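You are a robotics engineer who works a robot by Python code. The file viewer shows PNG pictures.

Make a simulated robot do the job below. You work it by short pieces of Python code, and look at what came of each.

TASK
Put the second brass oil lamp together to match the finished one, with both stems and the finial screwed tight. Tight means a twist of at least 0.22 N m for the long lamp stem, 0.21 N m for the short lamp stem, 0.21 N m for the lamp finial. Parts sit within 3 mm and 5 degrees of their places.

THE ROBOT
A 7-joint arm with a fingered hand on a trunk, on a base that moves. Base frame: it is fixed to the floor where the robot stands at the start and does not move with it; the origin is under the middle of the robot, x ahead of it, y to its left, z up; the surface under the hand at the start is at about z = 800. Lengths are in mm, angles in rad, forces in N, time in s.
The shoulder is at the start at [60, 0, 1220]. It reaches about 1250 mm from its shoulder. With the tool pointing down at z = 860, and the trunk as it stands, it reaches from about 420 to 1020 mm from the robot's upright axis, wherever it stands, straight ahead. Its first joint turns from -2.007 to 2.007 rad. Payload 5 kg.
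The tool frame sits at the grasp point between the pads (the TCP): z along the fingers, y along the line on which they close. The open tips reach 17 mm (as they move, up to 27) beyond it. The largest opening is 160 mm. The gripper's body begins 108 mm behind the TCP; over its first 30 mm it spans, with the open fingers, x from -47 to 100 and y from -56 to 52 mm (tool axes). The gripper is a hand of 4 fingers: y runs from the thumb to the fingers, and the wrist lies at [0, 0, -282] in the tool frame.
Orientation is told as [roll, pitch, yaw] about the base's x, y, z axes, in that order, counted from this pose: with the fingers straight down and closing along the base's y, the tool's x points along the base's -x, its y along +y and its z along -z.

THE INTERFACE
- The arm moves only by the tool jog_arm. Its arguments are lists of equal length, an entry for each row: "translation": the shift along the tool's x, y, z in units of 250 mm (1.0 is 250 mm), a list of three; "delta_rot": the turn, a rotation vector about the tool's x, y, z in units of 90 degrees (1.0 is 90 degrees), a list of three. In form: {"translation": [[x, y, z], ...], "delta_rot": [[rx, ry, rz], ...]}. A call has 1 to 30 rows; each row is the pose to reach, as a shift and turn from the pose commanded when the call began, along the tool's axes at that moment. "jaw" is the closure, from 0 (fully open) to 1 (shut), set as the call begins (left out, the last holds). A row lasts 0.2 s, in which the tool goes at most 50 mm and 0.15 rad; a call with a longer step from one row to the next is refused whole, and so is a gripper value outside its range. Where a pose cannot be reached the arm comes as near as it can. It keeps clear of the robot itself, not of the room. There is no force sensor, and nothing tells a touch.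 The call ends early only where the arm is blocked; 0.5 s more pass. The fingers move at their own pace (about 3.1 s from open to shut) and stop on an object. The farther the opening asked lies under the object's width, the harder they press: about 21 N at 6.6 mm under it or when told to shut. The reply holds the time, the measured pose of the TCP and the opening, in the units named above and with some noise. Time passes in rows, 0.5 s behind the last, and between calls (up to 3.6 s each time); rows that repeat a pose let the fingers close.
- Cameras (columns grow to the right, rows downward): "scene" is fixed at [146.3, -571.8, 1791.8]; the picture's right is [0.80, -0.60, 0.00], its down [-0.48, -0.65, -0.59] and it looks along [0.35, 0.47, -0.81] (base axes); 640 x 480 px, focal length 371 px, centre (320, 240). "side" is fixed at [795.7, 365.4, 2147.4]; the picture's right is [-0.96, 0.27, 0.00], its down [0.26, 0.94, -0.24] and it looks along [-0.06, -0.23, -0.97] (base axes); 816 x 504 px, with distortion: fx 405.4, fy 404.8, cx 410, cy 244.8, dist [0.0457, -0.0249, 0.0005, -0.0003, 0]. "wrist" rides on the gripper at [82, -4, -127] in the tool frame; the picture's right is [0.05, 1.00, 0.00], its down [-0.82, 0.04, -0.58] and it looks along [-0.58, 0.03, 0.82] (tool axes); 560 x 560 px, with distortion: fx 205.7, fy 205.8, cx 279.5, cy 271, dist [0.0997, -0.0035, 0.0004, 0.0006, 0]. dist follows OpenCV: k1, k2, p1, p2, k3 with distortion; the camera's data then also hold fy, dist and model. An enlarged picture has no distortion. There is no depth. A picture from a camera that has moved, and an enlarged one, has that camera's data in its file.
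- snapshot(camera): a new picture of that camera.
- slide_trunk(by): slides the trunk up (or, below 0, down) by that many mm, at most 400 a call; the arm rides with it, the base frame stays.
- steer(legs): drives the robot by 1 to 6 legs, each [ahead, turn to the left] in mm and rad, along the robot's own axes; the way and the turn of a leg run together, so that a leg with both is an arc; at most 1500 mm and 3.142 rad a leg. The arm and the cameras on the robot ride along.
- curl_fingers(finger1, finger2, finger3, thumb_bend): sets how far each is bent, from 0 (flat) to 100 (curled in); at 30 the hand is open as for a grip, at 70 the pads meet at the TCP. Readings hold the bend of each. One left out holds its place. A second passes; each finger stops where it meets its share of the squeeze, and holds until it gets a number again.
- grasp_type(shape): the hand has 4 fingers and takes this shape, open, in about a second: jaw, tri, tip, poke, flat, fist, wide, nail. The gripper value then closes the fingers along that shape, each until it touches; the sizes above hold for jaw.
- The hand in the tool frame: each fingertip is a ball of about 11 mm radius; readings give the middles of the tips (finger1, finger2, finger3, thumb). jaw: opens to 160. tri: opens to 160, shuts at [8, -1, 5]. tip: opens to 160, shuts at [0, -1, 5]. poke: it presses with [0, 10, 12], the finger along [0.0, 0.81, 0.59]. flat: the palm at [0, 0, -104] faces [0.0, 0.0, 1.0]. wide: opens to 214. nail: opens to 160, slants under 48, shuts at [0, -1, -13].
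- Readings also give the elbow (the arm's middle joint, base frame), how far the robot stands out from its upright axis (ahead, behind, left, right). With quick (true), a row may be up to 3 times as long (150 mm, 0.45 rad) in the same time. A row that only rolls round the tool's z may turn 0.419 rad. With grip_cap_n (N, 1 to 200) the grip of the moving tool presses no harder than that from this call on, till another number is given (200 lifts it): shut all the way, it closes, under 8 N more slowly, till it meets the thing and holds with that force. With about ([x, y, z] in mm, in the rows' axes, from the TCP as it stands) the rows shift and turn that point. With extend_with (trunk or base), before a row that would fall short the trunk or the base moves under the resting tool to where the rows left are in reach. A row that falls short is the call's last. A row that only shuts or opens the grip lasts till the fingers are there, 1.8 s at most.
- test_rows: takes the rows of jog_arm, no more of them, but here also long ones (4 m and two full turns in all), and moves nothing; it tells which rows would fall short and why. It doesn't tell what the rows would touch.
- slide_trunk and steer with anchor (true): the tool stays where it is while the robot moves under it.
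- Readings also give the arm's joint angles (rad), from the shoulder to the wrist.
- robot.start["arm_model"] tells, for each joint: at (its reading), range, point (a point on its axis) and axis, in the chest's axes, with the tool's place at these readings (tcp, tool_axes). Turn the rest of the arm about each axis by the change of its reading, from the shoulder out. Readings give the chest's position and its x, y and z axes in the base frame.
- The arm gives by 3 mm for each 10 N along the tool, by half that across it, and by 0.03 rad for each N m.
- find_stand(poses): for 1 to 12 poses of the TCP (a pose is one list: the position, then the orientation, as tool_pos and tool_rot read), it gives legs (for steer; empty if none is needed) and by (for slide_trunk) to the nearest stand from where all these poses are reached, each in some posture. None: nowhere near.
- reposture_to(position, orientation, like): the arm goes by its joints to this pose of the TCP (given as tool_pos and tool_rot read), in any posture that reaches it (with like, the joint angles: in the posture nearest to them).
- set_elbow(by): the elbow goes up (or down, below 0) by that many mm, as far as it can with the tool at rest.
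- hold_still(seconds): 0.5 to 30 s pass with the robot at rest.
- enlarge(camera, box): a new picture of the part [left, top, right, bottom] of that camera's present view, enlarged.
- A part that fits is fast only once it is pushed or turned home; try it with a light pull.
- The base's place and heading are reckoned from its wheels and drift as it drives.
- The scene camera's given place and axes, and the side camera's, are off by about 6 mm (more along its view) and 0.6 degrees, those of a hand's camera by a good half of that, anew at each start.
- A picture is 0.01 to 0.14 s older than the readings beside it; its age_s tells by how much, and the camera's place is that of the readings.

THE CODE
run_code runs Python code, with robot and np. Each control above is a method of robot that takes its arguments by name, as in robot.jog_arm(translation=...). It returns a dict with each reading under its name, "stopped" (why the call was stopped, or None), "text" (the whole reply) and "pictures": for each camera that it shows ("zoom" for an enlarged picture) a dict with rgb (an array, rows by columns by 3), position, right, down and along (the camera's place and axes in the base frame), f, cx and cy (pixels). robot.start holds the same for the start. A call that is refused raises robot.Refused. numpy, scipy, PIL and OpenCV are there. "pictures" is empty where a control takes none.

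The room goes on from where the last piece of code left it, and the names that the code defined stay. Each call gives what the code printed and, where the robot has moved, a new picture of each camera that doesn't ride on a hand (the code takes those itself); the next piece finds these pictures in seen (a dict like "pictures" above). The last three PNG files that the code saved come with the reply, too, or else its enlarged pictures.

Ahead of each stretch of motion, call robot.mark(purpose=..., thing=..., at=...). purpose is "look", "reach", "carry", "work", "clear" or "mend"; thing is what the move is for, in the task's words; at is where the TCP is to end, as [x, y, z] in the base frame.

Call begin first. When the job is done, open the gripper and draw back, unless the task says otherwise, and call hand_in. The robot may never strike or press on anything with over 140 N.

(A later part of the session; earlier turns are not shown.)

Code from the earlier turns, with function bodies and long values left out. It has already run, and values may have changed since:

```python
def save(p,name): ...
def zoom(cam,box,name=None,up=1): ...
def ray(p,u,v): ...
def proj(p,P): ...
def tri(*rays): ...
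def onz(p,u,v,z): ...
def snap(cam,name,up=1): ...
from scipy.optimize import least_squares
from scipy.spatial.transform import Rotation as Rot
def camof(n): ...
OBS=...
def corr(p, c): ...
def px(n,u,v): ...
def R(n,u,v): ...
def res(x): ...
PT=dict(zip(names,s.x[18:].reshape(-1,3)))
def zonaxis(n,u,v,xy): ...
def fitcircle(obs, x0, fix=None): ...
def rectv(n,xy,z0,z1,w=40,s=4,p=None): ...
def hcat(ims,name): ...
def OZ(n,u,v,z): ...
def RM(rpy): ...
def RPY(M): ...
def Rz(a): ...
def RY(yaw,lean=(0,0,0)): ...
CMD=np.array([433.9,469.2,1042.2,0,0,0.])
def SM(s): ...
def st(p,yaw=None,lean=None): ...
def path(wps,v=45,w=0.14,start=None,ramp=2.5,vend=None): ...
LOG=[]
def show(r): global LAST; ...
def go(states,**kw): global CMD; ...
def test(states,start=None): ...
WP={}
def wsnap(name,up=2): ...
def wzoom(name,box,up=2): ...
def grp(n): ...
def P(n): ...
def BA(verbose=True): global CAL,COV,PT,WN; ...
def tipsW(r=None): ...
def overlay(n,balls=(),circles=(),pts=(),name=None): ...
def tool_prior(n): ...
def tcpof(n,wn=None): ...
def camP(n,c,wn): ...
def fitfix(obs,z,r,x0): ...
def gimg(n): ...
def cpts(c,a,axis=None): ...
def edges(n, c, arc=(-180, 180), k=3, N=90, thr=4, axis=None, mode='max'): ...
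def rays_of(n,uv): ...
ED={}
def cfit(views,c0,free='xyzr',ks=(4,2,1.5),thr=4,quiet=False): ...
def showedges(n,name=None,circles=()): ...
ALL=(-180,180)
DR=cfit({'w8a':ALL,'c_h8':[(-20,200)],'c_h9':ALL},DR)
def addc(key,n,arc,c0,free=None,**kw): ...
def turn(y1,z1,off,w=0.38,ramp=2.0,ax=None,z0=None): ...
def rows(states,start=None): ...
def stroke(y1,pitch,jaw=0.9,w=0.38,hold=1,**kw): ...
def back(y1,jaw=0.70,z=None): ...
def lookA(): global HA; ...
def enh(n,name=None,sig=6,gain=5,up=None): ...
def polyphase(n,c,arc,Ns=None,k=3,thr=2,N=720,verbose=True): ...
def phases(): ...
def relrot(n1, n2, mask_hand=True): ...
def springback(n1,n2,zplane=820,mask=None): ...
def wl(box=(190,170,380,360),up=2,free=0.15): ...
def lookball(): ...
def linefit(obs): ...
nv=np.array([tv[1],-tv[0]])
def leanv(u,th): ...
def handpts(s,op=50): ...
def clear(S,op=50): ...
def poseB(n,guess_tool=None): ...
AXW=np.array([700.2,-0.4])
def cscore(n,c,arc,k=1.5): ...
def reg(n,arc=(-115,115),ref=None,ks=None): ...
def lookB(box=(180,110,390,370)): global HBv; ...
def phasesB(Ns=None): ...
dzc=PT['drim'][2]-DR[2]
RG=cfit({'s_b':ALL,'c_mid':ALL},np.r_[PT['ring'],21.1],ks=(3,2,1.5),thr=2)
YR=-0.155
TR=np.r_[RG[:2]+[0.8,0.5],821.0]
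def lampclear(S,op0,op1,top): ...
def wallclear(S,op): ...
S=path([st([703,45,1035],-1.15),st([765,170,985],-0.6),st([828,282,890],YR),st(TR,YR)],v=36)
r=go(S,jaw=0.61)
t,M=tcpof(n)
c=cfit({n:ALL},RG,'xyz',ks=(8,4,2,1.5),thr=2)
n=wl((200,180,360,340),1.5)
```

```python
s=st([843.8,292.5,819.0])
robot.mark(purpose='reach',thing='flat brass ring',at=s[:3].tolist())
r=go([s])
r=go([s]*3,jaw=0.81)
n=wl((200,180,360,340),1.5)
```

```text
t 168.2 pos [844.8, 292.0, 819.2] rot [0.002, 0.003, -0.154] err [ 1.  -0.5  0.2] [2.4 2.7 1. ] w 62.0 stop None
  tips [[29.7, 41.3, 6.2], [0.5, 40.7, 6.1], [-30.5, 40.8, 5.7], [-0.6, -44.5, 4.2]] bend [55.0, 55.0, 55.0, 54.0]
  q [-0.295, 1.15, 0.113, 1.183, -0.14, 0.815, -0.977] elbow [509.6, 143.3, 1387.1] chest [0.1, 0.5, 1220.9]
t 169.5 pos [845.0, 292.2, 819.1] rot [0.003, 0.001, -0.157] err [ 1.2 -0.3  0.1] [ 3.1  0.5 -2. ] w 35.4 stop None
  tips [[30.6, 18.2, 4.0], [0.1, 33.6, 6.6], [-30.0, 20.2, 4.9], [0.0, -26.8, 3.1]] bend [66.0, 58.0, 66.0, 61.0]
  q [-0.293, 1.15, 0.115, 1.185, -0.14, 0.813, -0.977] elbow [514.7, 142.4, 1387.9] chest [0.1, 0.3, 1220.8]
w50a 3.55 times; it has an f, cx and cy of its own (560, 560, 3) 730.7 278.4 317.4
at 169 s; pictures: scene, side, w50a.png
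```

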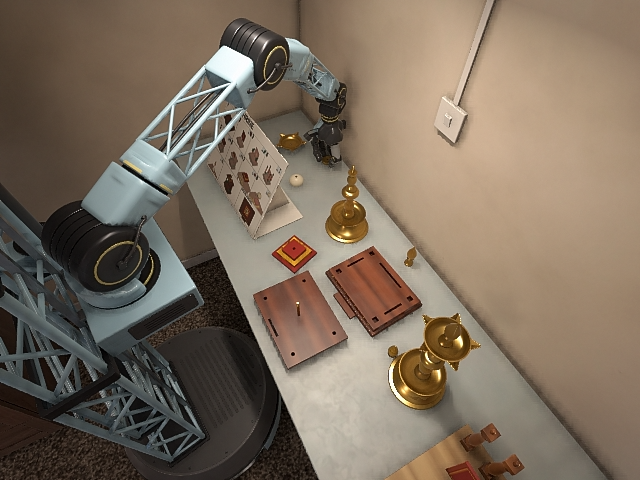

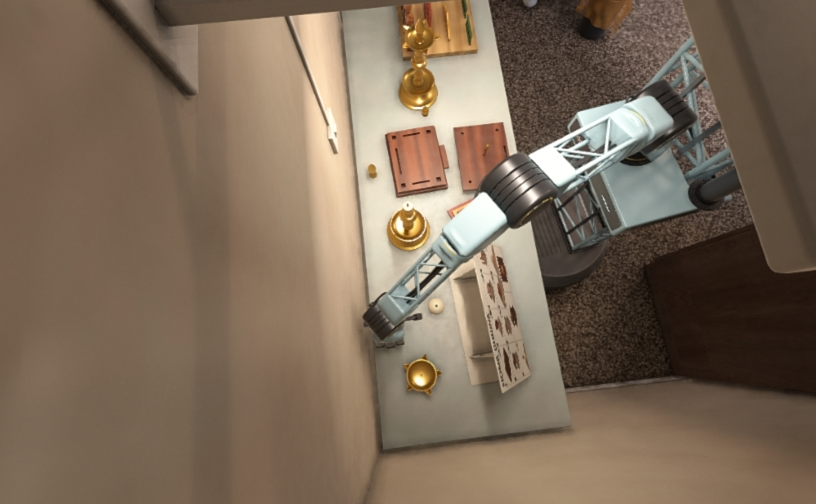

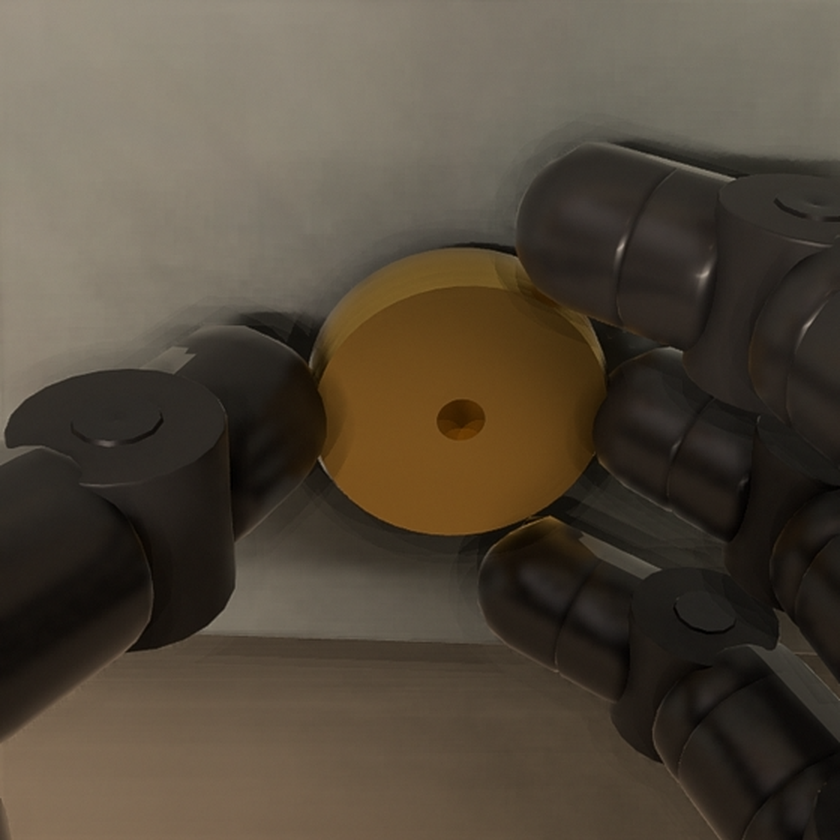

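```python
def cfit3(n,c0,nrm0,r,arcs,ks=(4,2,1.5),thr=2,N=180):
    # circle of known radius with free centre and tilt, from one view
    p=P(n); img=np.asarray(p['rgb']).astype(float)
    from scipy.ndimage import map_coordinates, gaussian_filter
    g=[gaussian_filter(img[...,i],1.0) for i in range(3)]
    x=np.r_[c0,nrm0]
    a=np.concatenate([np.radians(np.arange(a0,a1,2.0)) for a0,a1 in arcs])
    def pts(x,a,rr=r):
        Rr=Rot.from_rotvec([x[3],x[4],0]).as_matrix()
        return x[:3]+(rr*np.stack([np.cos(a),np.sin(a),0*a],1))@Rr.T
    for k in ks:
        uv=proj(p,pts(x,a)); tn=proj(p,pts(x,a+1e-3))-uv; tn/=np.linalg.norm(tn,axis=1)[:,None]; nr=np.stack([tn[:,1],-tn[:,0]],1)
        s=np.linspace(-2*k,2*k,41); Q=uv[:,None,:]+s[None,:,None]*nr[:,None,:]-0.5
        V=np.stack([map_coordinates(gi,[Q[...,1],Q[...,0]],order=1) for gi in g],-1)
        D=np.linalg.norm(np.gradient(V,s,axis=1),axis=-1); j=D.argmax(1); ok=(D.max(1)>thr*0.3)&(j>0)&(j<40)
        E=(uv+s[j][:,None]*nr)[ok]; ED[n]=E; o,Dr=rays_of(n,E)
        def f(x):
            nn=Rot.from_rotvec([x[3],x[4],0]).as_matrix()[:,2]
            X=o+Dr*(((x[:3]-o)@nn)/(Dr@nn))[:,None]
            return np.linalg.norm(X-x[:3],axis=1)-r
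        so=least_squares(f,x,loss='cauchy',f_scale=0.15); x=so.x
    print('c',x[:3],'tilt deg',np.degrees(x[3:]),'n',len(E),'med',np.median(np.abs(so.fun)).round(3)); return x
for n in ['w49a','w50a']:
    t,M=tcpof(n); o,d=R(n,419 if n=='w49a' else 461,411 if n=='w49a' else 419)
    c0=o+d*(814.5-o[2])/d[2]
    x=cfit3(n,c0,[0,0],21.03,[(-65,50),(120,235)])
    print(n,'tool',M.T@(x[:3]-t),'tcp',t)
showedges('w50a')
```

```text
c [843.03 292.13 814.57] tilt deg [ 0.02 -0.04] n 116 med 0.035
w49a tool [ 0.46 -1.35  5.09] tcp [843.7  293.38 819.66]
c [844.25 296.19 815.28] tilt deg [-3.52  0.48] n 111 med 0.036
w50a tool [0.35 4.55 3.61] tcp [843.89 291.63 818.87]
at 169 s; pictures: w50a.png
```

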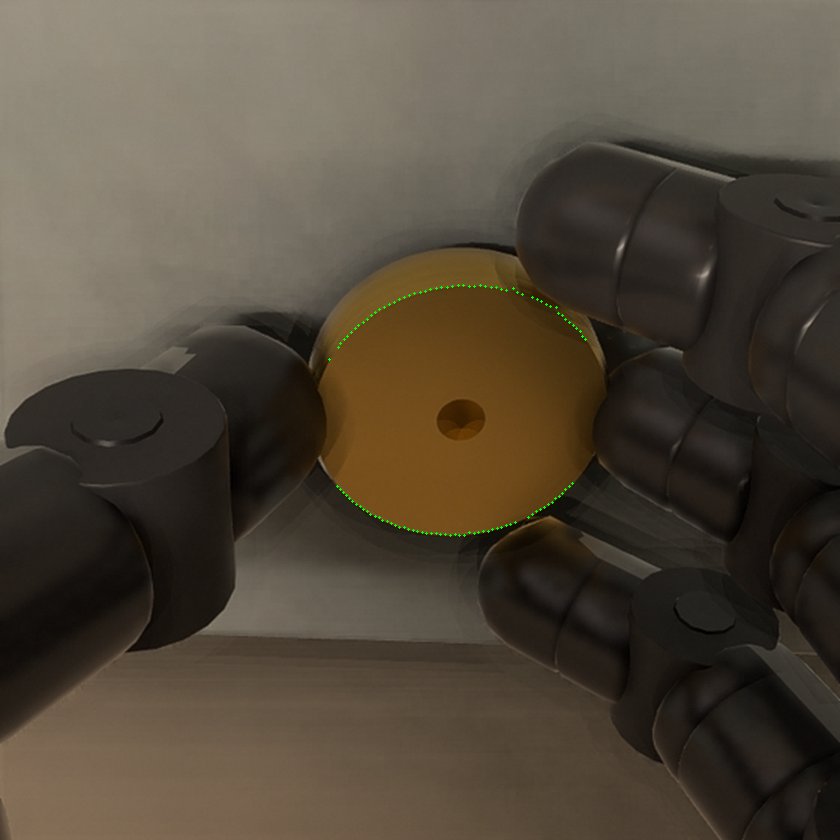

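```python
S=path([st([842.5,292,828]),st([834,286,865])],v=16,ramp=2)
wallclear(S,44); print(len(S))
robot.mark(purpose='carry',thing='flat brass ring',at=[700.5,-4,1103])
r=go(S)
n=wl((200,180,360,340),1.5)
t,M=tcpof(n); x=cfit3(n,t+M@np.array([0.35,4.55,3.6]),[-0.06,0],21.03,[(-65,40),(120,235)])
print(n,'tool',M.T@(x[:3]-t),'tcp',t)
```

```text
wall (np.float64(12.5), 'box', 0)
5
t 171.0 pos [832.7, 286.2, 863.9] rot [0.0, 0.001, -0.155] err [-1.3  0.2 -1.1] [ 0.2  1.  -0. ] w 32.9 stop None
  tips [[29.6, 24.5, 5.6], [-1.1, 32.1, 7.3], [-29.7, 23.6, 4.8], [-0.5, -31.1, 4.7]] bend [64.0, 59.0, 64.0, 62.0]
  q [-0.286, 1.066, 0.119, 1.253, -0.14, 0.831, -0.976] elbow [499.1, 136.6, 1426.3] chest [0.4, 0.4, 1220.8]
w51a 3.55 times; it has an f, cx and cy of its own (560, 560, 3) 730.7 278.4 317.4
c [830.39 289.64 861.82] tilt deg [-5.77  2.78] n 89 med 0.067
w51a tool [2.81 2.87 2.28] tcp [832.73 286.38 864.1 ]
at 171 s; pictures: scene, side, w51a.png
```

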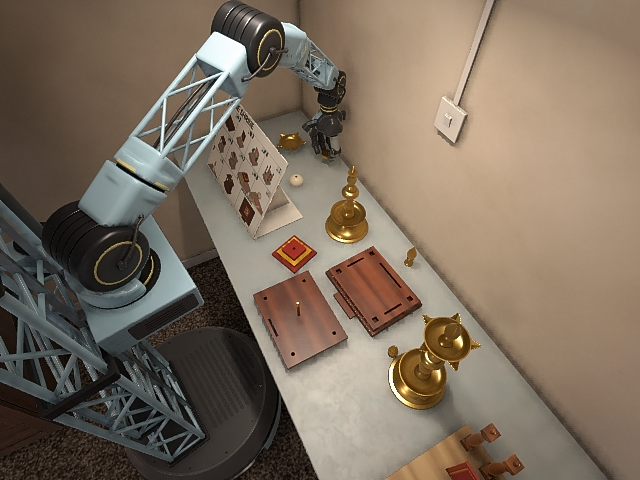

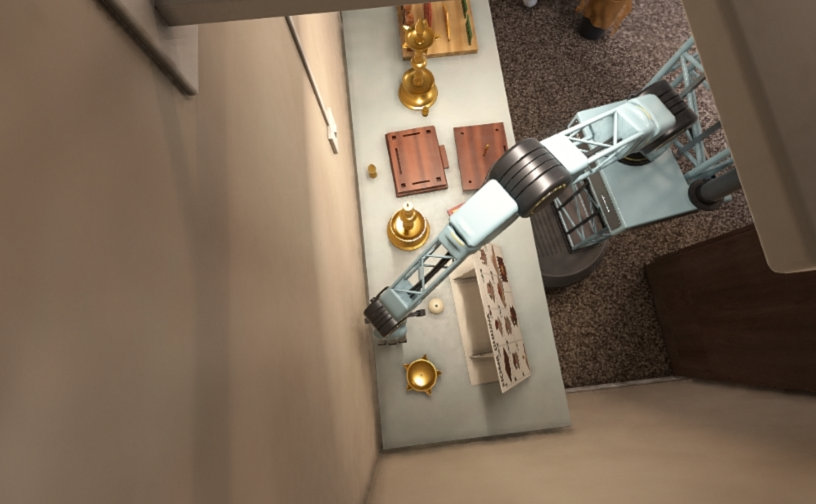

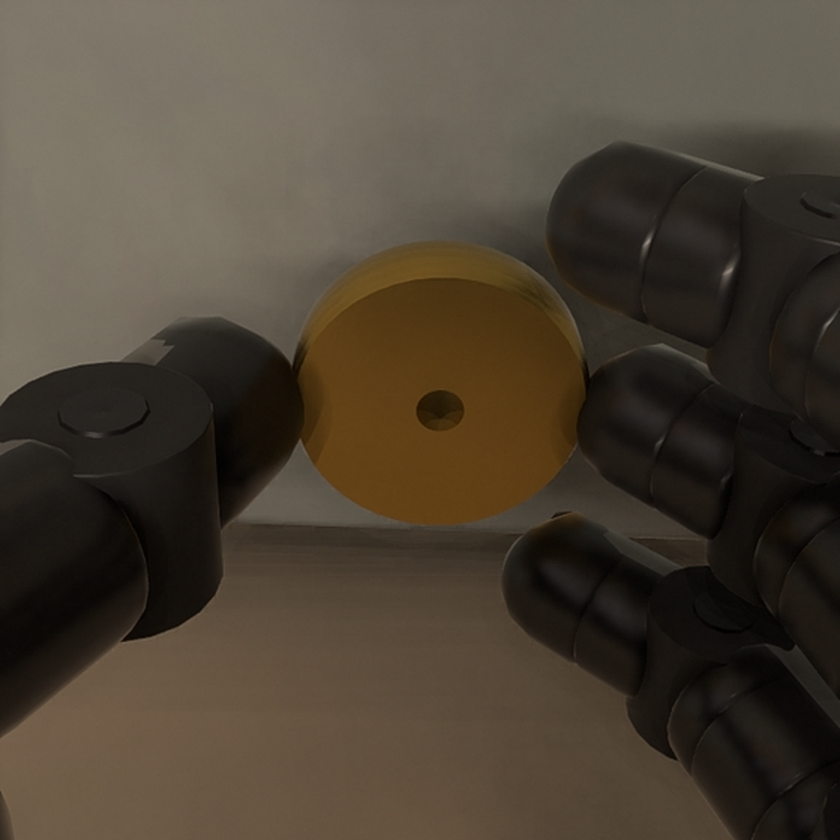

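```python
n='w51a'
t,M=tcpof(n); o,d=R(n,440,410); c0=o+d*((t[2]-4)-o[2])/d[2]
x=cfit3(n,c0,[-0.03,0],21.03,[(-65,50),(120,235)])
print(n,'tool',M.T@(x[:3]-t),'tcp',t); showedges(n)
n=wl((200,180,360,340),1.5)
t,M=tcpof(n); x=cfit3(n,c0,[-0.03,0],21.03,[(-65,50),(120,235)])
print(n,'tool',M.T@(x[:3]-t),'tcp',t); showedges(n)
```

```text
c [832.74 288.03 858.02] tilt deg [-0.44  0.17] n 114 med 0.035
w51a tool [0.24 1.63 6.08] tcp [832.73 286.38 864.1 ]
w52a 3.55 times; it has an f, cx and cy of its own (560, 560, 3) 730.7 278.4 317.4
c [832.69 288.03 858.1 ] tilt deg [-0.45  0.23] n 114 med 0.039
w52a tool [0.29 1.63 6.  ] tcp [832.73 286.38 864.1 ]
at 171 s; pictures: w51a.png, w52a.png
```

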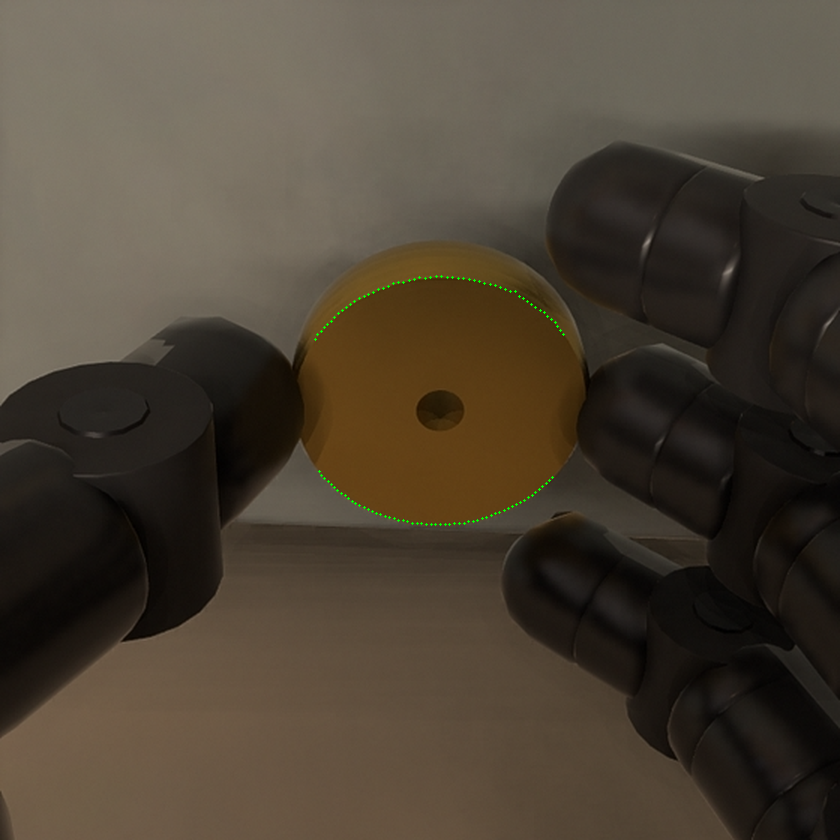

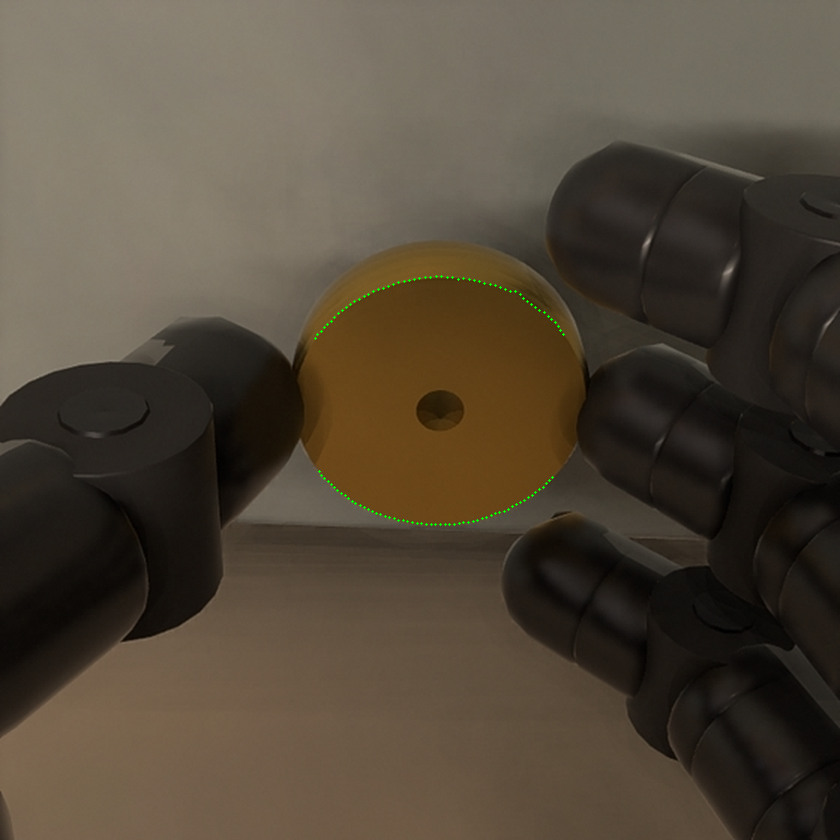

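```python
S=path([st([812,232,905])],v=24,ramp=2)
print(len(S))
robot.mark(purpose='carry',thing='flat brass ring',at=[700.5,-2,1105])
r=go(S)
def ringfit(n,c_t=(0.25,1.63,6.05),arcs=[(-65,50),(120,235)]):
    t,M=tcpof(n); dy=np.degrees(WP[n][0][3]+0.155)
    x=cfit3(n,t+M@np.array(c_t),[0,0],21.03,[(a+dy,b+dy) for a,b in arcs],ks=(6,4,2,1.5))
    print(n,'tool',M.T@(x[:3]-t),'tcp',t); return x
n=wl((200,180,360,340),1.5); x=ringfit(n); showedges(n)
```

```text
5
t 172.5 pos [811.3, 232.2, 905.2] rot [0.001, 0.001, -0.155] err [-0.7  0.2  0.2] [ 1.1  0.8 -0. ] w 29.2 stop None
  tips [[29.9, 25.1, 6.2], [0.4, 25.0, 6.5], [-30.2, 26.3, 5.7], [0.2, -27.3, 4.2]] bend [63.0, 63.0, 62.0, 63.0]
  q [-0.22, 0.944, 0.127, 1.412, -0.143, 0.796, -1.021] elbow [478.0, 96.0, 1479.2] chest [0.2, 0.5, 1220.8]
w53a 3.55 times; it has an f, cx and cy of its own (560, 560, 3) 730.7 278.4 317.4
c [804.63 234.48 906.38] tilt deg [2.93 8.35] n 81 med 0.243
w53a tool [ 7.01  1.75 -1.13] tcp [811.28 231.67 905.24]
at 172 s; pictures: scene, side, w53a.png
```

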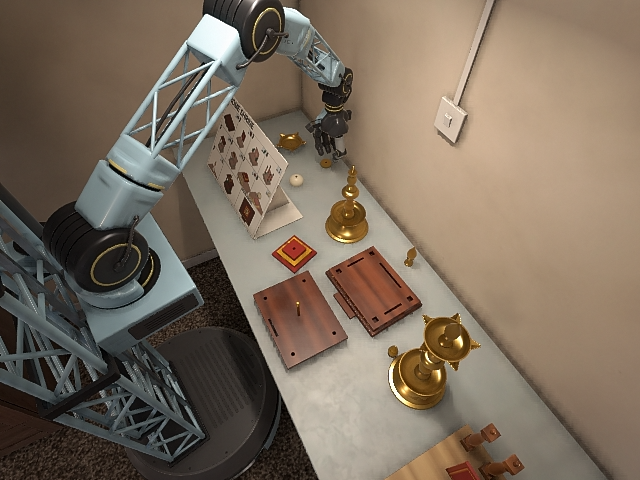

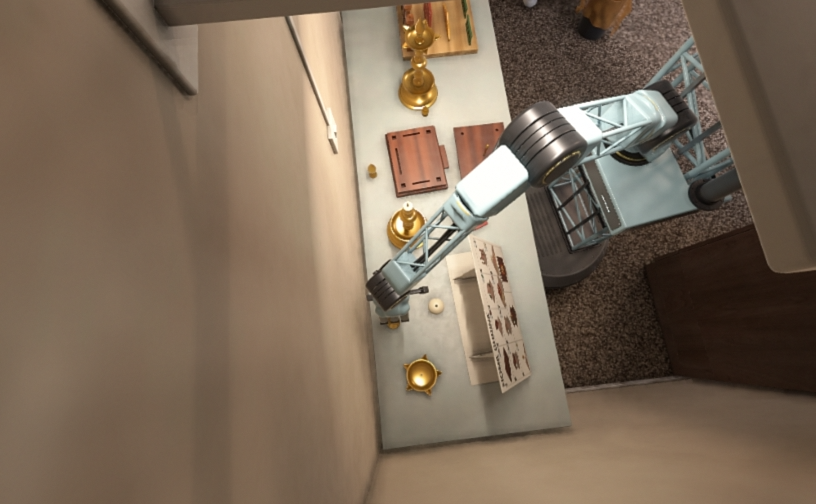

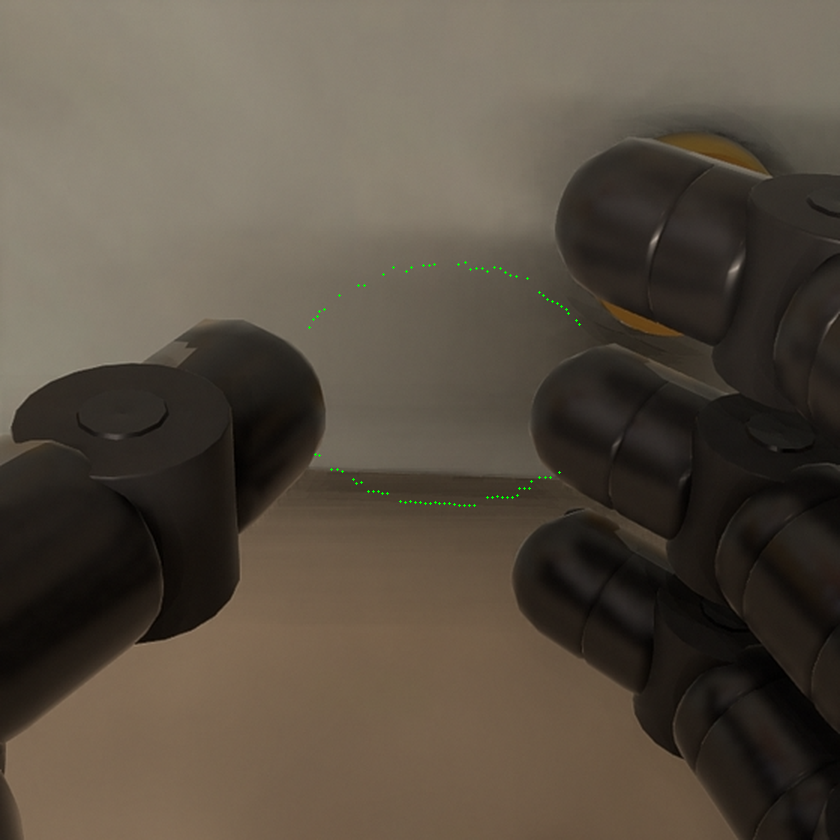

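```python
for i,(c,r) in enumerate(LOG):
    if i>0 and r.get('fingertips')!=LOG[i-1][1].get('fingertips') and abs(r['gripper_width']-LOG[i-1][1]['gripper_width'])>1.5: print(i,r['clock'],np.round(c[:4],1),r['gripper_width'],r['fingertips'])
zoom('scene',[280,120,387,200],'c_r2',1.5); zoom('side',[360,285,496,369],'s_r2',1.5)
n=wl((290,170,420,300),1.5)
```

```text
2 7.5 [ 314.  -393.6  818.    -1.7] 120.8 [[29.6, 67.1, 5.7], [-0.2, 67.0, 5.6], [-30.1, 66.9, 5.9], [0.4, -70.9, 4.8]]
3 10.1 [ 320.  -388.   865.    -1.7] 96.6 [[29.8, 57.8, 6.0], [0.5, 61.9, 6.0], [-30.4, 52.8, 5.8], [-0.2, -68.9, 4.2]]
7 18.2 [702.2  -3.4 878.3  -1.7] 158.3 [[29.7, 116.9, -8.7], [-0.6, 87.8, 7.1], [-30.5, 116.4, -7.2], [0.1, -90.2, 5.2]]
8 21.0 [669.  174.7 852.5  -1.7] 67.0 [[29.6, 124.1, -15.6], [0.0, 44.1, 5.6], [-29.8, 123.3, -15.1], [-0.2, -47.3, 4.1]]
9 22.5 [669.7 174.9 852.3  -1.7] 44.1 [[29.4, 124.7, -13.7], [0.8, 32.8, 6.0], [-29.9, 125.4, -15.5], [-0.2, -34.7, 4.3]]
10 25.0 [670.3 174.9 852.3  -1.7] 28.1 [[29.5, 95.1, 4.1], [0.2, 23.7, 5.4], [-30.1, 105.9, -0.6], [-0.2, -25.3, 4.1]]
15 42.7 [700.7   0.7 918.5   1.5] 46.6 [[29.8, 123.7, -14.1], [0.4, 35.0, 7.1], [-29.4, 125.0, -15.3], [-0.2, -37.3, 4.0]]
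16 47.8 [700.9   0.6 917.   -4.8] 26.2 [[29.7, 95.4, 3.8], [0.6, 24.3, 6.3], [-29.5, 94.1, 3.5], [0.2, -26.1, 4.1]]
17 53.0 [700.9   0.6 917.    1.5] 48.2 [[29.7, 124.3, -14.7], [0.1, 35.3, 6.7], [-29.8, 124.3, -14.3], [0.1, -37.1, 4.4]]
18 58.0 [700.9   0.6 915.5  -4.8] 28.6 [[29.6, 95.4, 3.6], [-0.6, 23.5, 4.6], [-30.0, 95.1, 4.8], [0.1, -25.4, 3.6]]
19 63.3 [700.9   0.6 915.5   1.5] 47.7 [[29.6, 125.4, -15.7], [0.1, 34.2, 7.3], [-29.8, 123.7, -14.9], [-0.3, -36.1, 4.2]]
20 69.0 [700.9   0.6 914.   -4.8] 27.0 [[29.9, 94.8, 4.9], [0.0, 22.6, 5.9], [-29.7, 93.7, 3.7], [-0.3, -26.0, 4.7]]
21 74.1 [700.9   0.6 914.    1.5] 49.4 [[30.2, 123.8, -14.0], [0.4, 34.8, 6.6], [-29.7, 124.1, -14.6], [-0.1, -37.1, 3.9]]
22 77.5 [701.4  -0.7 913.5  -0.6] 29.2 [[30.7, 95.1, 3.6], [-0.3, 23.3, 5.6], [-30.2, 95.5, 3.8], [-0.4, -25.9, 2.8]]
24 80.7 [701.2  -0.9 913.5  -1. ] 74.2 [[29.4, 123.9, -15.1], [0.0, 47.9, 5.6], [-30.8, 124.1, -15.1], [-0.1, -50.5, 3.9]]
26 85.6 [772.3 141.5 818.8   0. ] 48.6 [[29.7, 117.8, -10.1], [0.6, 33.8, 6.0], [-29.8, 117.9, -9.0], [0.5, -38.0, 3.7]]
30 93.0 [700.1   0.6 975.2   0.5] 69.5 [[30.2, 123.8, -13.8], [-0.1, 44.5, 6.2], [-29.9, 124.3, -14.9], [0.3, -48.0, 4.2]]
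32 98.8 [881.6 578.  846.6   1.3] 46.0 [[30.2, 124.8, -15.3], [-0.5, 32.0, 6.0], [-29.7, 123.3, -14.5], [-0.8, -34.8, 3.9]]
33 100.9 [881.6 578.  846.6   1.3] 27.4 [[30.4, 99.0, 3.1], [0.2, 21.0, 5.5], [-30.1, 96.2, 2.5], [-0.1, -23.5, 3.3]]
36 109.5 [ 700.7    0.3 1033.5    1.4] 43.5 [[29.8, 124.2, -15.0], [-0.2, 33.6, 6.8], [-29.5, 124.8, -14.8], [0.0, -35.6, 3.9]]
37 114.6 [ 700.7    0.4 1032.2   -4.8] 24.5 [[29.8, 97.9, 4.0], [0.3, 21.9, 5.9], [-30.3, 95.5, 4.4], [-0.6, -24.3, 4.4]]
38 120.0 [ 700.7    0.6 1032.2    1.5] 47.1 [[30.2, 125.0, -15.4], [0.4, 33.3, 6.5], [-30.7, 125.1, -14.8], [-0.4, -36.2, 4.8]]
39 125.3 [ 700.7    0.6 1031.    -4.8] 25.9 [[29.9, 94.6, 4.1], [0.3, 22.1, 6.7], [-29.6, 94.9, 4.1], [0.4, -24.5, 3.2]]
40 130.6 [ 700.7    0.6 1031.     1.5] 44.9 [[30.0, 124.5, -14.7], [-0.4, 33.3, 5.7], [-30.2, 125.5, -15.1], [0.5, -35.8, 3.2]]
41 136.0 [ 700.7    0.6 1029.7   -4.8] 25.4 [[31.0, 94.0, 4.0], [0.3, 21.3, 6.8], [-29.8, 100.3, 3.4], [0.2, -23.2, 4.7]]
42 141.4 [ 700.7    0.6 1029.7    1.5] 45.5 [[30.1, 122.4, -12.9], [-0.1, 33.5, 6.1], [-30.2, 124.7, -15.1], [0.0, -36.2, 3.2]]
43 144.8 [ 700.8    0.2 1029.3   -1. ] 24.7 [[29.7, 95.5, 3.7], [0.3, 21.8, 5.3], [-29.9, 94.1, 4.0], [0.4, -24.0, 3.7]]
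46 154.8 [ 700.8    0.6 1028.5    1.2] 45.7 [[29.9, 122.1, -12.5], [-0.3, 32.4, 5.7], [-29.7, 124.3, -14.3], [0.0, -34.6, 4.2]]
47 158.1 [ 700.9    0.4 1028.3   -0.1] 25.5 [[29.5, 93.8, 3.9], [-0.1, 21.1, 6.0], [-30.3, 95.2, 4.0], [0.0, -24.8, 2.6]]
50 163.4 [ 700.8    0.2 1028.3   -1.2] 62.6 [[30.0, 125.5, -15.6], [0.0, 41.4, 6.4], [-30.5, 124.6, -15.2], [-0.4, -44.4, 3.3]]
51 164.3 [ 700.8    0.2 1028.3   -1.2] 159.6 [[30.2, 91.2, 6.3], [0.6, 86.5, 7.9], [-29.0, 92.2, 5.1], [0.2, -89.1, 6.0]]
52 167.5 [843.8 292.3 821.   -0.2] 62.0 [[29.7, 41.3, 6.2], [0.5, 40.7, 6.1], [-30.5, 40.8, 5.7], [-0.6, -44.5, 4.2]]
54 169.5 [843.8 292.5 819.   -0.2] 35.4 [[30.6, 18.2, 4.0], [0.1, 33.6, 6.6], [-30.0, 20.2, 4.9], [0.0, -26.8, 3.1]]
55 171.0 [834.  286.  865.   -0.2] 32.9 [[29.6, 24.5, 5.6], [-1.1, 32.1, 7.3], [-29.7, 23.6, 4.8], [-0.5, -31.1, 4.7]]
56 172.5 [812.  232.  905.   -0.2] 29.2 [[29.9, 25.1, 6.2], [0.4, 25.0, 6.5], [-30.2, 26.3, 5.7], [0.2, -27.3, 4.2]]
c_r2 5.98 times; it has an f, cx and cy of its own (480, 640, 3) 2219.1 239.3 718.5
s_r2 6.01 times; it has an f, cx and cy of its own (504, 816, 3) 2437.3 300.0 -241.2
w54a 4.39 times; it has an f, cx and cy of its own (560, 560, 3) 902.4 -37.4 433.0
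at 172 s; pictures: c_r2.png, s_r2.png, w54a.png
```

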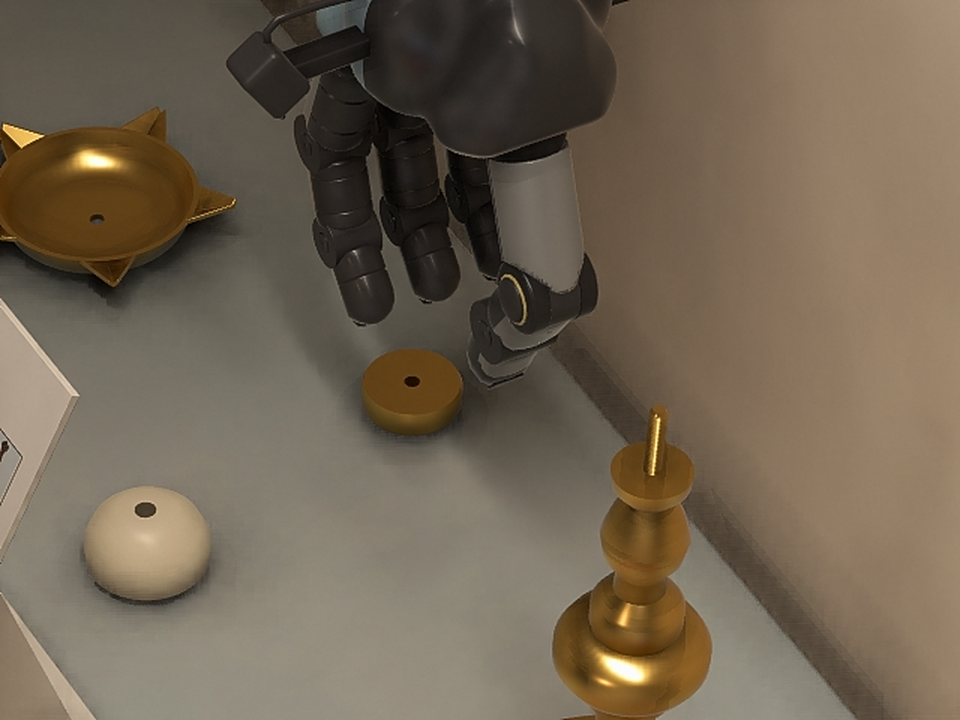

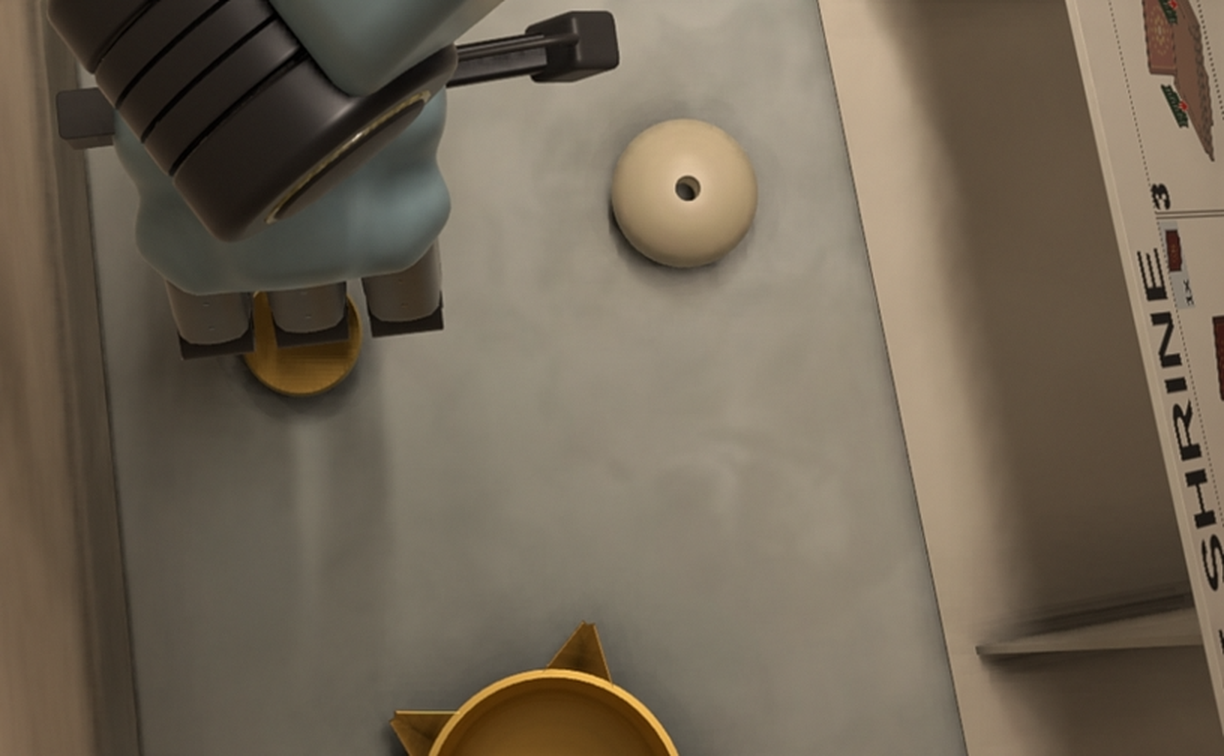

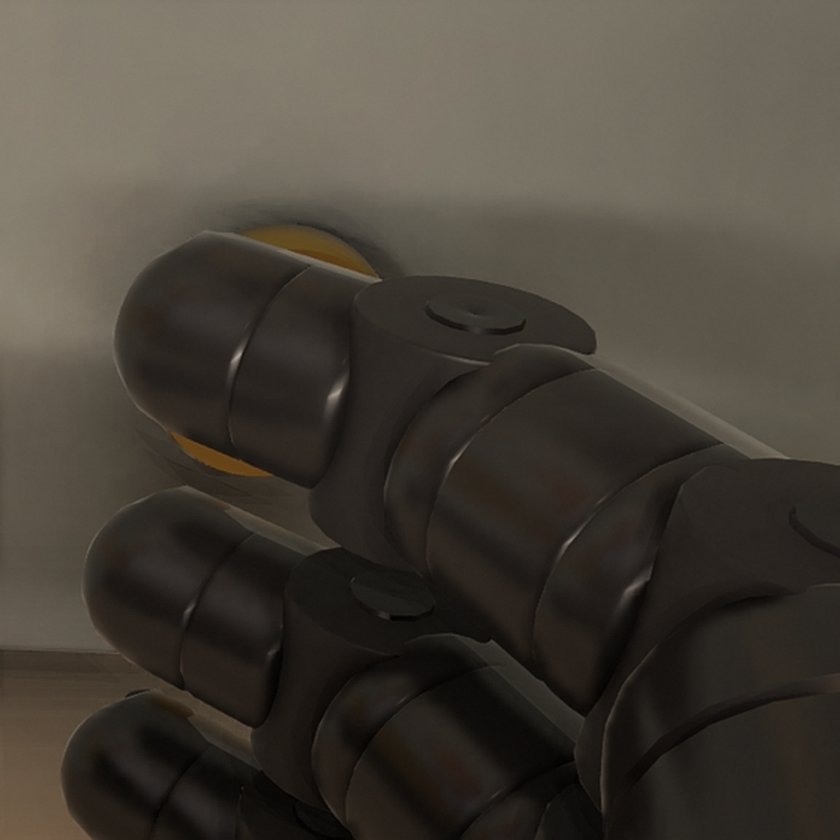

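```python
c0=OZ('c_r2',412,381,814.5); print(c0)
RG2=cfit({'c_r2':(0,360)},np.r_[c0,21.03],'xy',ks=(3,2,1.5),thr=2); showedges('c_r2')
print('n',nv@RG2[:2],'wall dist',862.5-nv@RG2[:2])
STc=PT['star'][:2]; az=np.radians([98,26,-46,-118,170])
obs=[np.r_[STc+47*np.array([np.cos(a),np.sin(a)]),818.5] for a in np.linspace(0,2*np.pi,60)]
for a in az:
    for rr in (50,55,60,67): obs.append(np.r_[STc+rr*np.array([np.cos(a),np.sin(a)]),820])
obs=np.array(obs); WB=np.array([681.5,276,815.5])
for yaw in [-0.5,-0.3,-0.155,0,0.2,0.4,0.6,0.8,0.9,1.0,1.1,1.2]:
    s=np.r_[RG2[:2],816.5,yaw,0,0]; M=SM(s); ds=[];dw=[]
    for p in [(124,-15),(118,-9),(106,-1),(95,4)]:
        for xx in (30,-30):
            q=s[:3]+M@np.array([xx,p[0],p[1]]); ds.append(np.linalg.norm(obs-q,axis=1).min()-12); dw.append(np.linalg.norm(WB-q)-12-20)
    print(yaw,'star',round(min(ds),1),'white',round(min(dw),1),end=' '); wallclear([s],60)
```

```text
[828.78 286.74 814.5 ]
  circle [828.71 286.83 814.5   21.03] n 90 med 0.22
n 775.6049902263442 wall dist 86.89500977365583
-0.5 star 18.6 white 166.7 wall (np.float64(20.8), 'f3k', 0)
-0.3 star 0.3 white 151.6 wall (np.float64(26.4), 'box', 0)
-0.155 star 6.0 white 139.6 wall (np.float64(25.9), 'box', 0)
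0 star 5.1 white 125.9 wall (np.float64(26.5), 'box', 0)
0.2 star 0.2 white 107.3 wall (np.float64(28.8), 'box', 0)
0.4 star 5.6 white 87.7 wall (np.float64(28.9), 'wrist', 0)
0.6 star 7.3 white 67.9 wall (np.float64(25.9), 'thumb', 0)
0.8 star 6.7 white 48.4 wall (np.float64(17.1), 'thumb', 0)
0.9 star 12.1 white 38.1 wall (np.float64(13.4), 'thumb', 0)
1.0 star 21.9 white 27.5 wall (np.float64(10.4), 'thumb', 0)
1.1 star 32.9 white 16.2 wall (np.float64(8.0), 'thumb', 0)
1.2 star 44.6 white 6.1 wall (np.float64(6.2), 'thumb', 0)
at 172 s; pictures: c_r2.png
```

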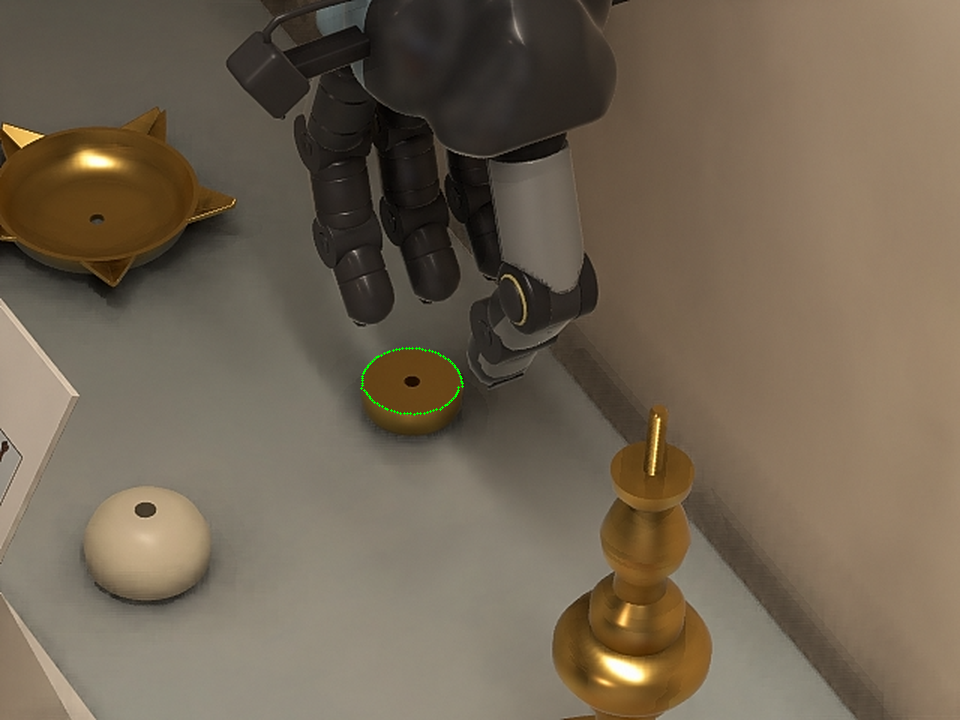

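```python
yw=-0.08; ln=0.03*np.array([np.cos(yw),np.sin(yw)])
M=RY(yw,(ln[0],ln[1],0)); tgt=np.r_[RG2[:2],0]-M@np.array([0.2,-1.2,5]); tgt[2]=816.8
S=path([st([tgt[0]-2,tgt[1]-5,858],yw,ln),st([tgt[0],tgt[1],835],yw,ln),st(tgt,yw,ln)],v=15,ramp=3)
print(len(S),tgt)
for s in S[-5:]:
    M=SM(s); print(np.round(s[:3],1),[round(np.linalg.norm(obs-(s[:3]+M@np.array([xx,124,-15])),axis=1).min()-12,1) for xx in (30,-30)])
wallclear(S,100)
robot.mark(purpose='mend',thing='flat brass ring',at=tgt.tolist())
r=robot.grasp_type(shape='tip'); show(r)
r=go(S,jaw=0.64)
n=wl((200,180,360,340),1.5); x=ringfit(n,(0.2,-1.2,2)); showedges(n)
```

```text
11 [828.99 287.86 816.8 ]
[827.6 284.3 853.7] [np.float64(43.9), np.float64(52.5)]
[828.8 287.4 840.8] [np.float64(30.7), np.float64(42.7)]
[829.  287.9 828.4] [np.float64(18.9), np.float64(34.5)]
[829.  287.9 820.4] [np.float64(11.6), np.float64(30.4)]
[829.  287.9 816.8] [np.float64(8.6), np.float64(28.9)]
wall (np.float64(25.6), 'box', 8)
t 173.4 pos [811.4, 232.2, 905.2] rot [0.0, 0.001, -0.155] err [-0.6  0.2  0.2] [ 0.2  1.  -0. ] w 159.6 stop None
  tips [[30.5, 121.0, -12.4], [0.3, 88.9, 7.7], [-30.3, 113.7, -5.7], [0.5, -89.6, 5.3]] bend [5.0, 31.0, 11.0, 31.0]
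  q [-0.22, 0.944, 0.127, 1.41, -0.143, 0.796, -1.019] elbow [478.0, 96.0, 1479.2] chest [0.2, 0.4, 1220.8]
t 176.1 pos [829.6, 287.2, 820.4] rot [0.025, -0.003, -0.085] err [ 0.61 -0.66  3.6 ] [-5.2 -2.6 -5. ] w 59.5 stop None
  tips [[30.2, 125.1, -14.6], [0.2, 39.3, 6.2], [-30.5, 117.9, -8.8], [0.0, -43.6, 4.5]] bend [1.0, 56.0, 6.0, 55.0]
  q [-0.265, 1.119, 0.148, 1.264, -0.166, 0.757, -1.038] elbow [510.1, 126.5, 1402.1] chest [-0.1, 0.2, 1220.9]
w55a 3.55 times; it has an f, cx and cy of its own (560, 560, 3) 730.7 278.4 317.4
c [829.23 286.79 814.78] tilt deg [0.07 0.24] n 116 med 0.033
w55a tool [-0.04 -0.77  4.95] tcp [829.23 287.43 819.75]
at 176 s; pictures: scene, side, w55a.png
```

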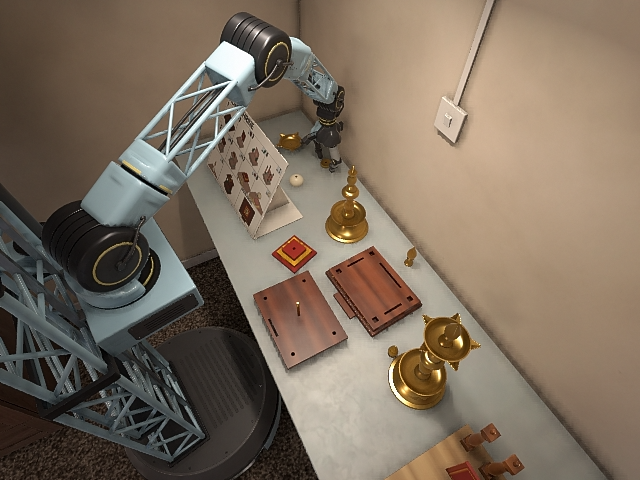

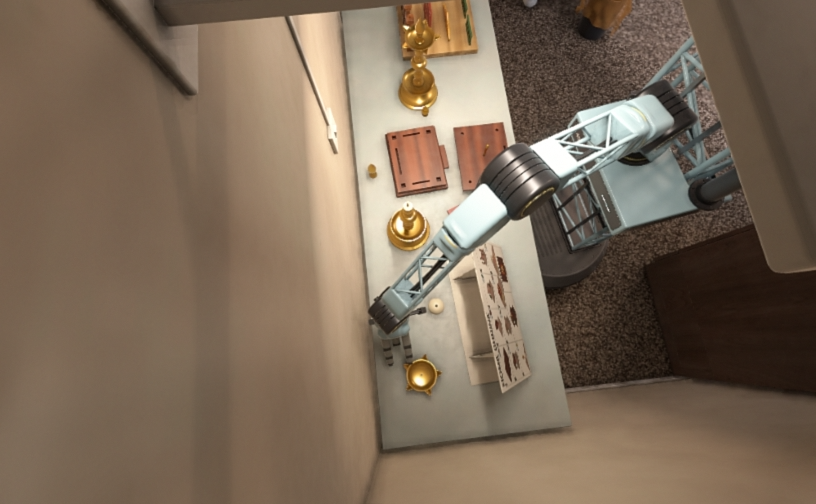

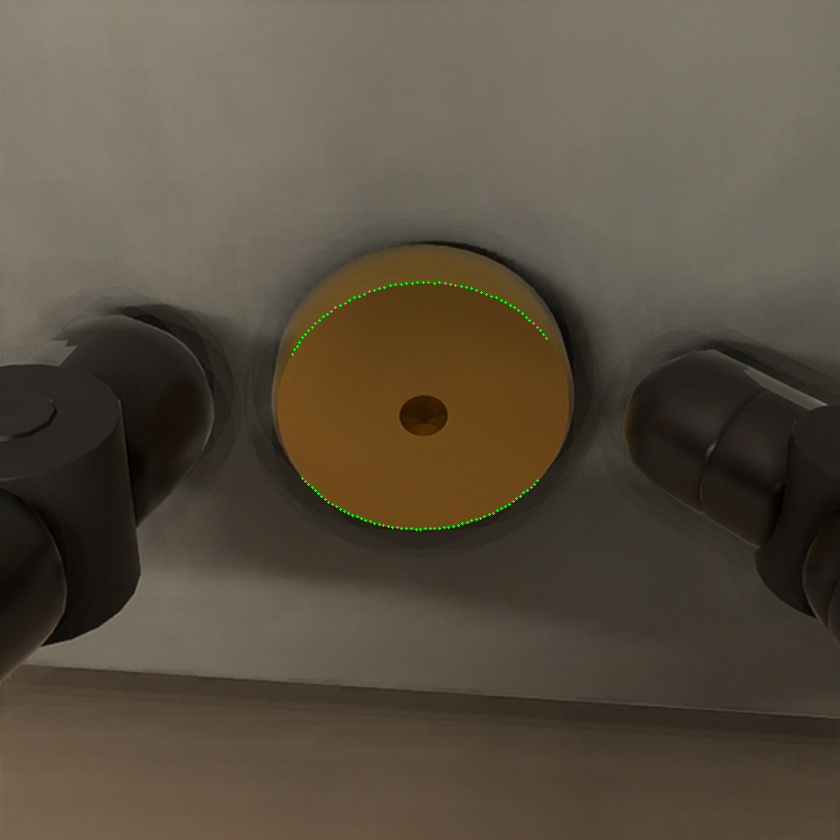

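```python
s=st([829.1,287.9,818.8])
robot.mark(purpose='mend',thing='flat brass ring',at=s[:3].tolist())
r=go([s]*5,jaw=1.0)
n=wl((200,180,360,340),1.5); x=ringfit(n,(0.0,-0.8,4.9))
S=path([st([828.5,287.5,828])],v=5,ramp=1)
r=go(S)
n=wl((200,180,360,340),1.5); x=ringfit(n,(0.0,-0.8,4.9)); showedges(n)
```

```text
t 177.6 pos [829.3, 287.4, 820.6] rot [0.025, -0.003, -0.083] err [ 0.2 -0.5  1.8] [-5.2 -2.6 -3. ] w 38.5 stop None
  tips [[29.7, 124.1, -14.6], [0.1, 27.4, 6.0], [-30.2, 123.0, -12.7], [0.2, -32.6, 3.9]] bend [2.0, 61.0, 2.0, 60.0]
  q [-0.265, 1.117, 0.148, 1.265, -0.166, 0.756, -1.038] elbow [509.6, 128.5, 1403.7] chest [0.1, 0.4, 1220.8]
w56a 3.55 times; it has an f, cx and cy of its own (560, 560, 3) 730.7 278.4 317.4
c [829.33 286.76 814.72] tilt deg [0.11 0.09] n 115 med 0.033
w56a tool [-0.41 -0.96  5.34] tcp [828.97 287.61 820.08]
t 178.7 pos [828.4, 289.0, 827.0] rot [0.028, -0.005, -0.083] err [-0.1  1.5 -1. ] [-2.4 -4.8 -3. ] w 38.0 stop None
  tips [[29.7, 107.2, -1.5], [0.1, 27.4, 6.0], [-30.0, 105.1, -0.2], [-0.2, -31.7, 4.5]] bend [16.0, 62.0, 17.0, 60.0]
  q [-0.262, 1.103, 0.154, 1.276, -0.162, 0.759, -1.04] elbow [505.7, 125.3, 1407.1] chest [0.4, 0.4, 1220.8]
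w57a 3.55 times; it has an f, cx and cy of its own (560, 560, 3) 730.7 278.4 317.4
c [827.89 287.18 822.27] tilt deg [-0.35  0.14] n 114 med 0.034
w57a tool [-0.35 -0.95  5.26] tcp [827.59 288.01 827.56]
at 179 s; pictures: scene, side, w56a.png, w57a.png
```

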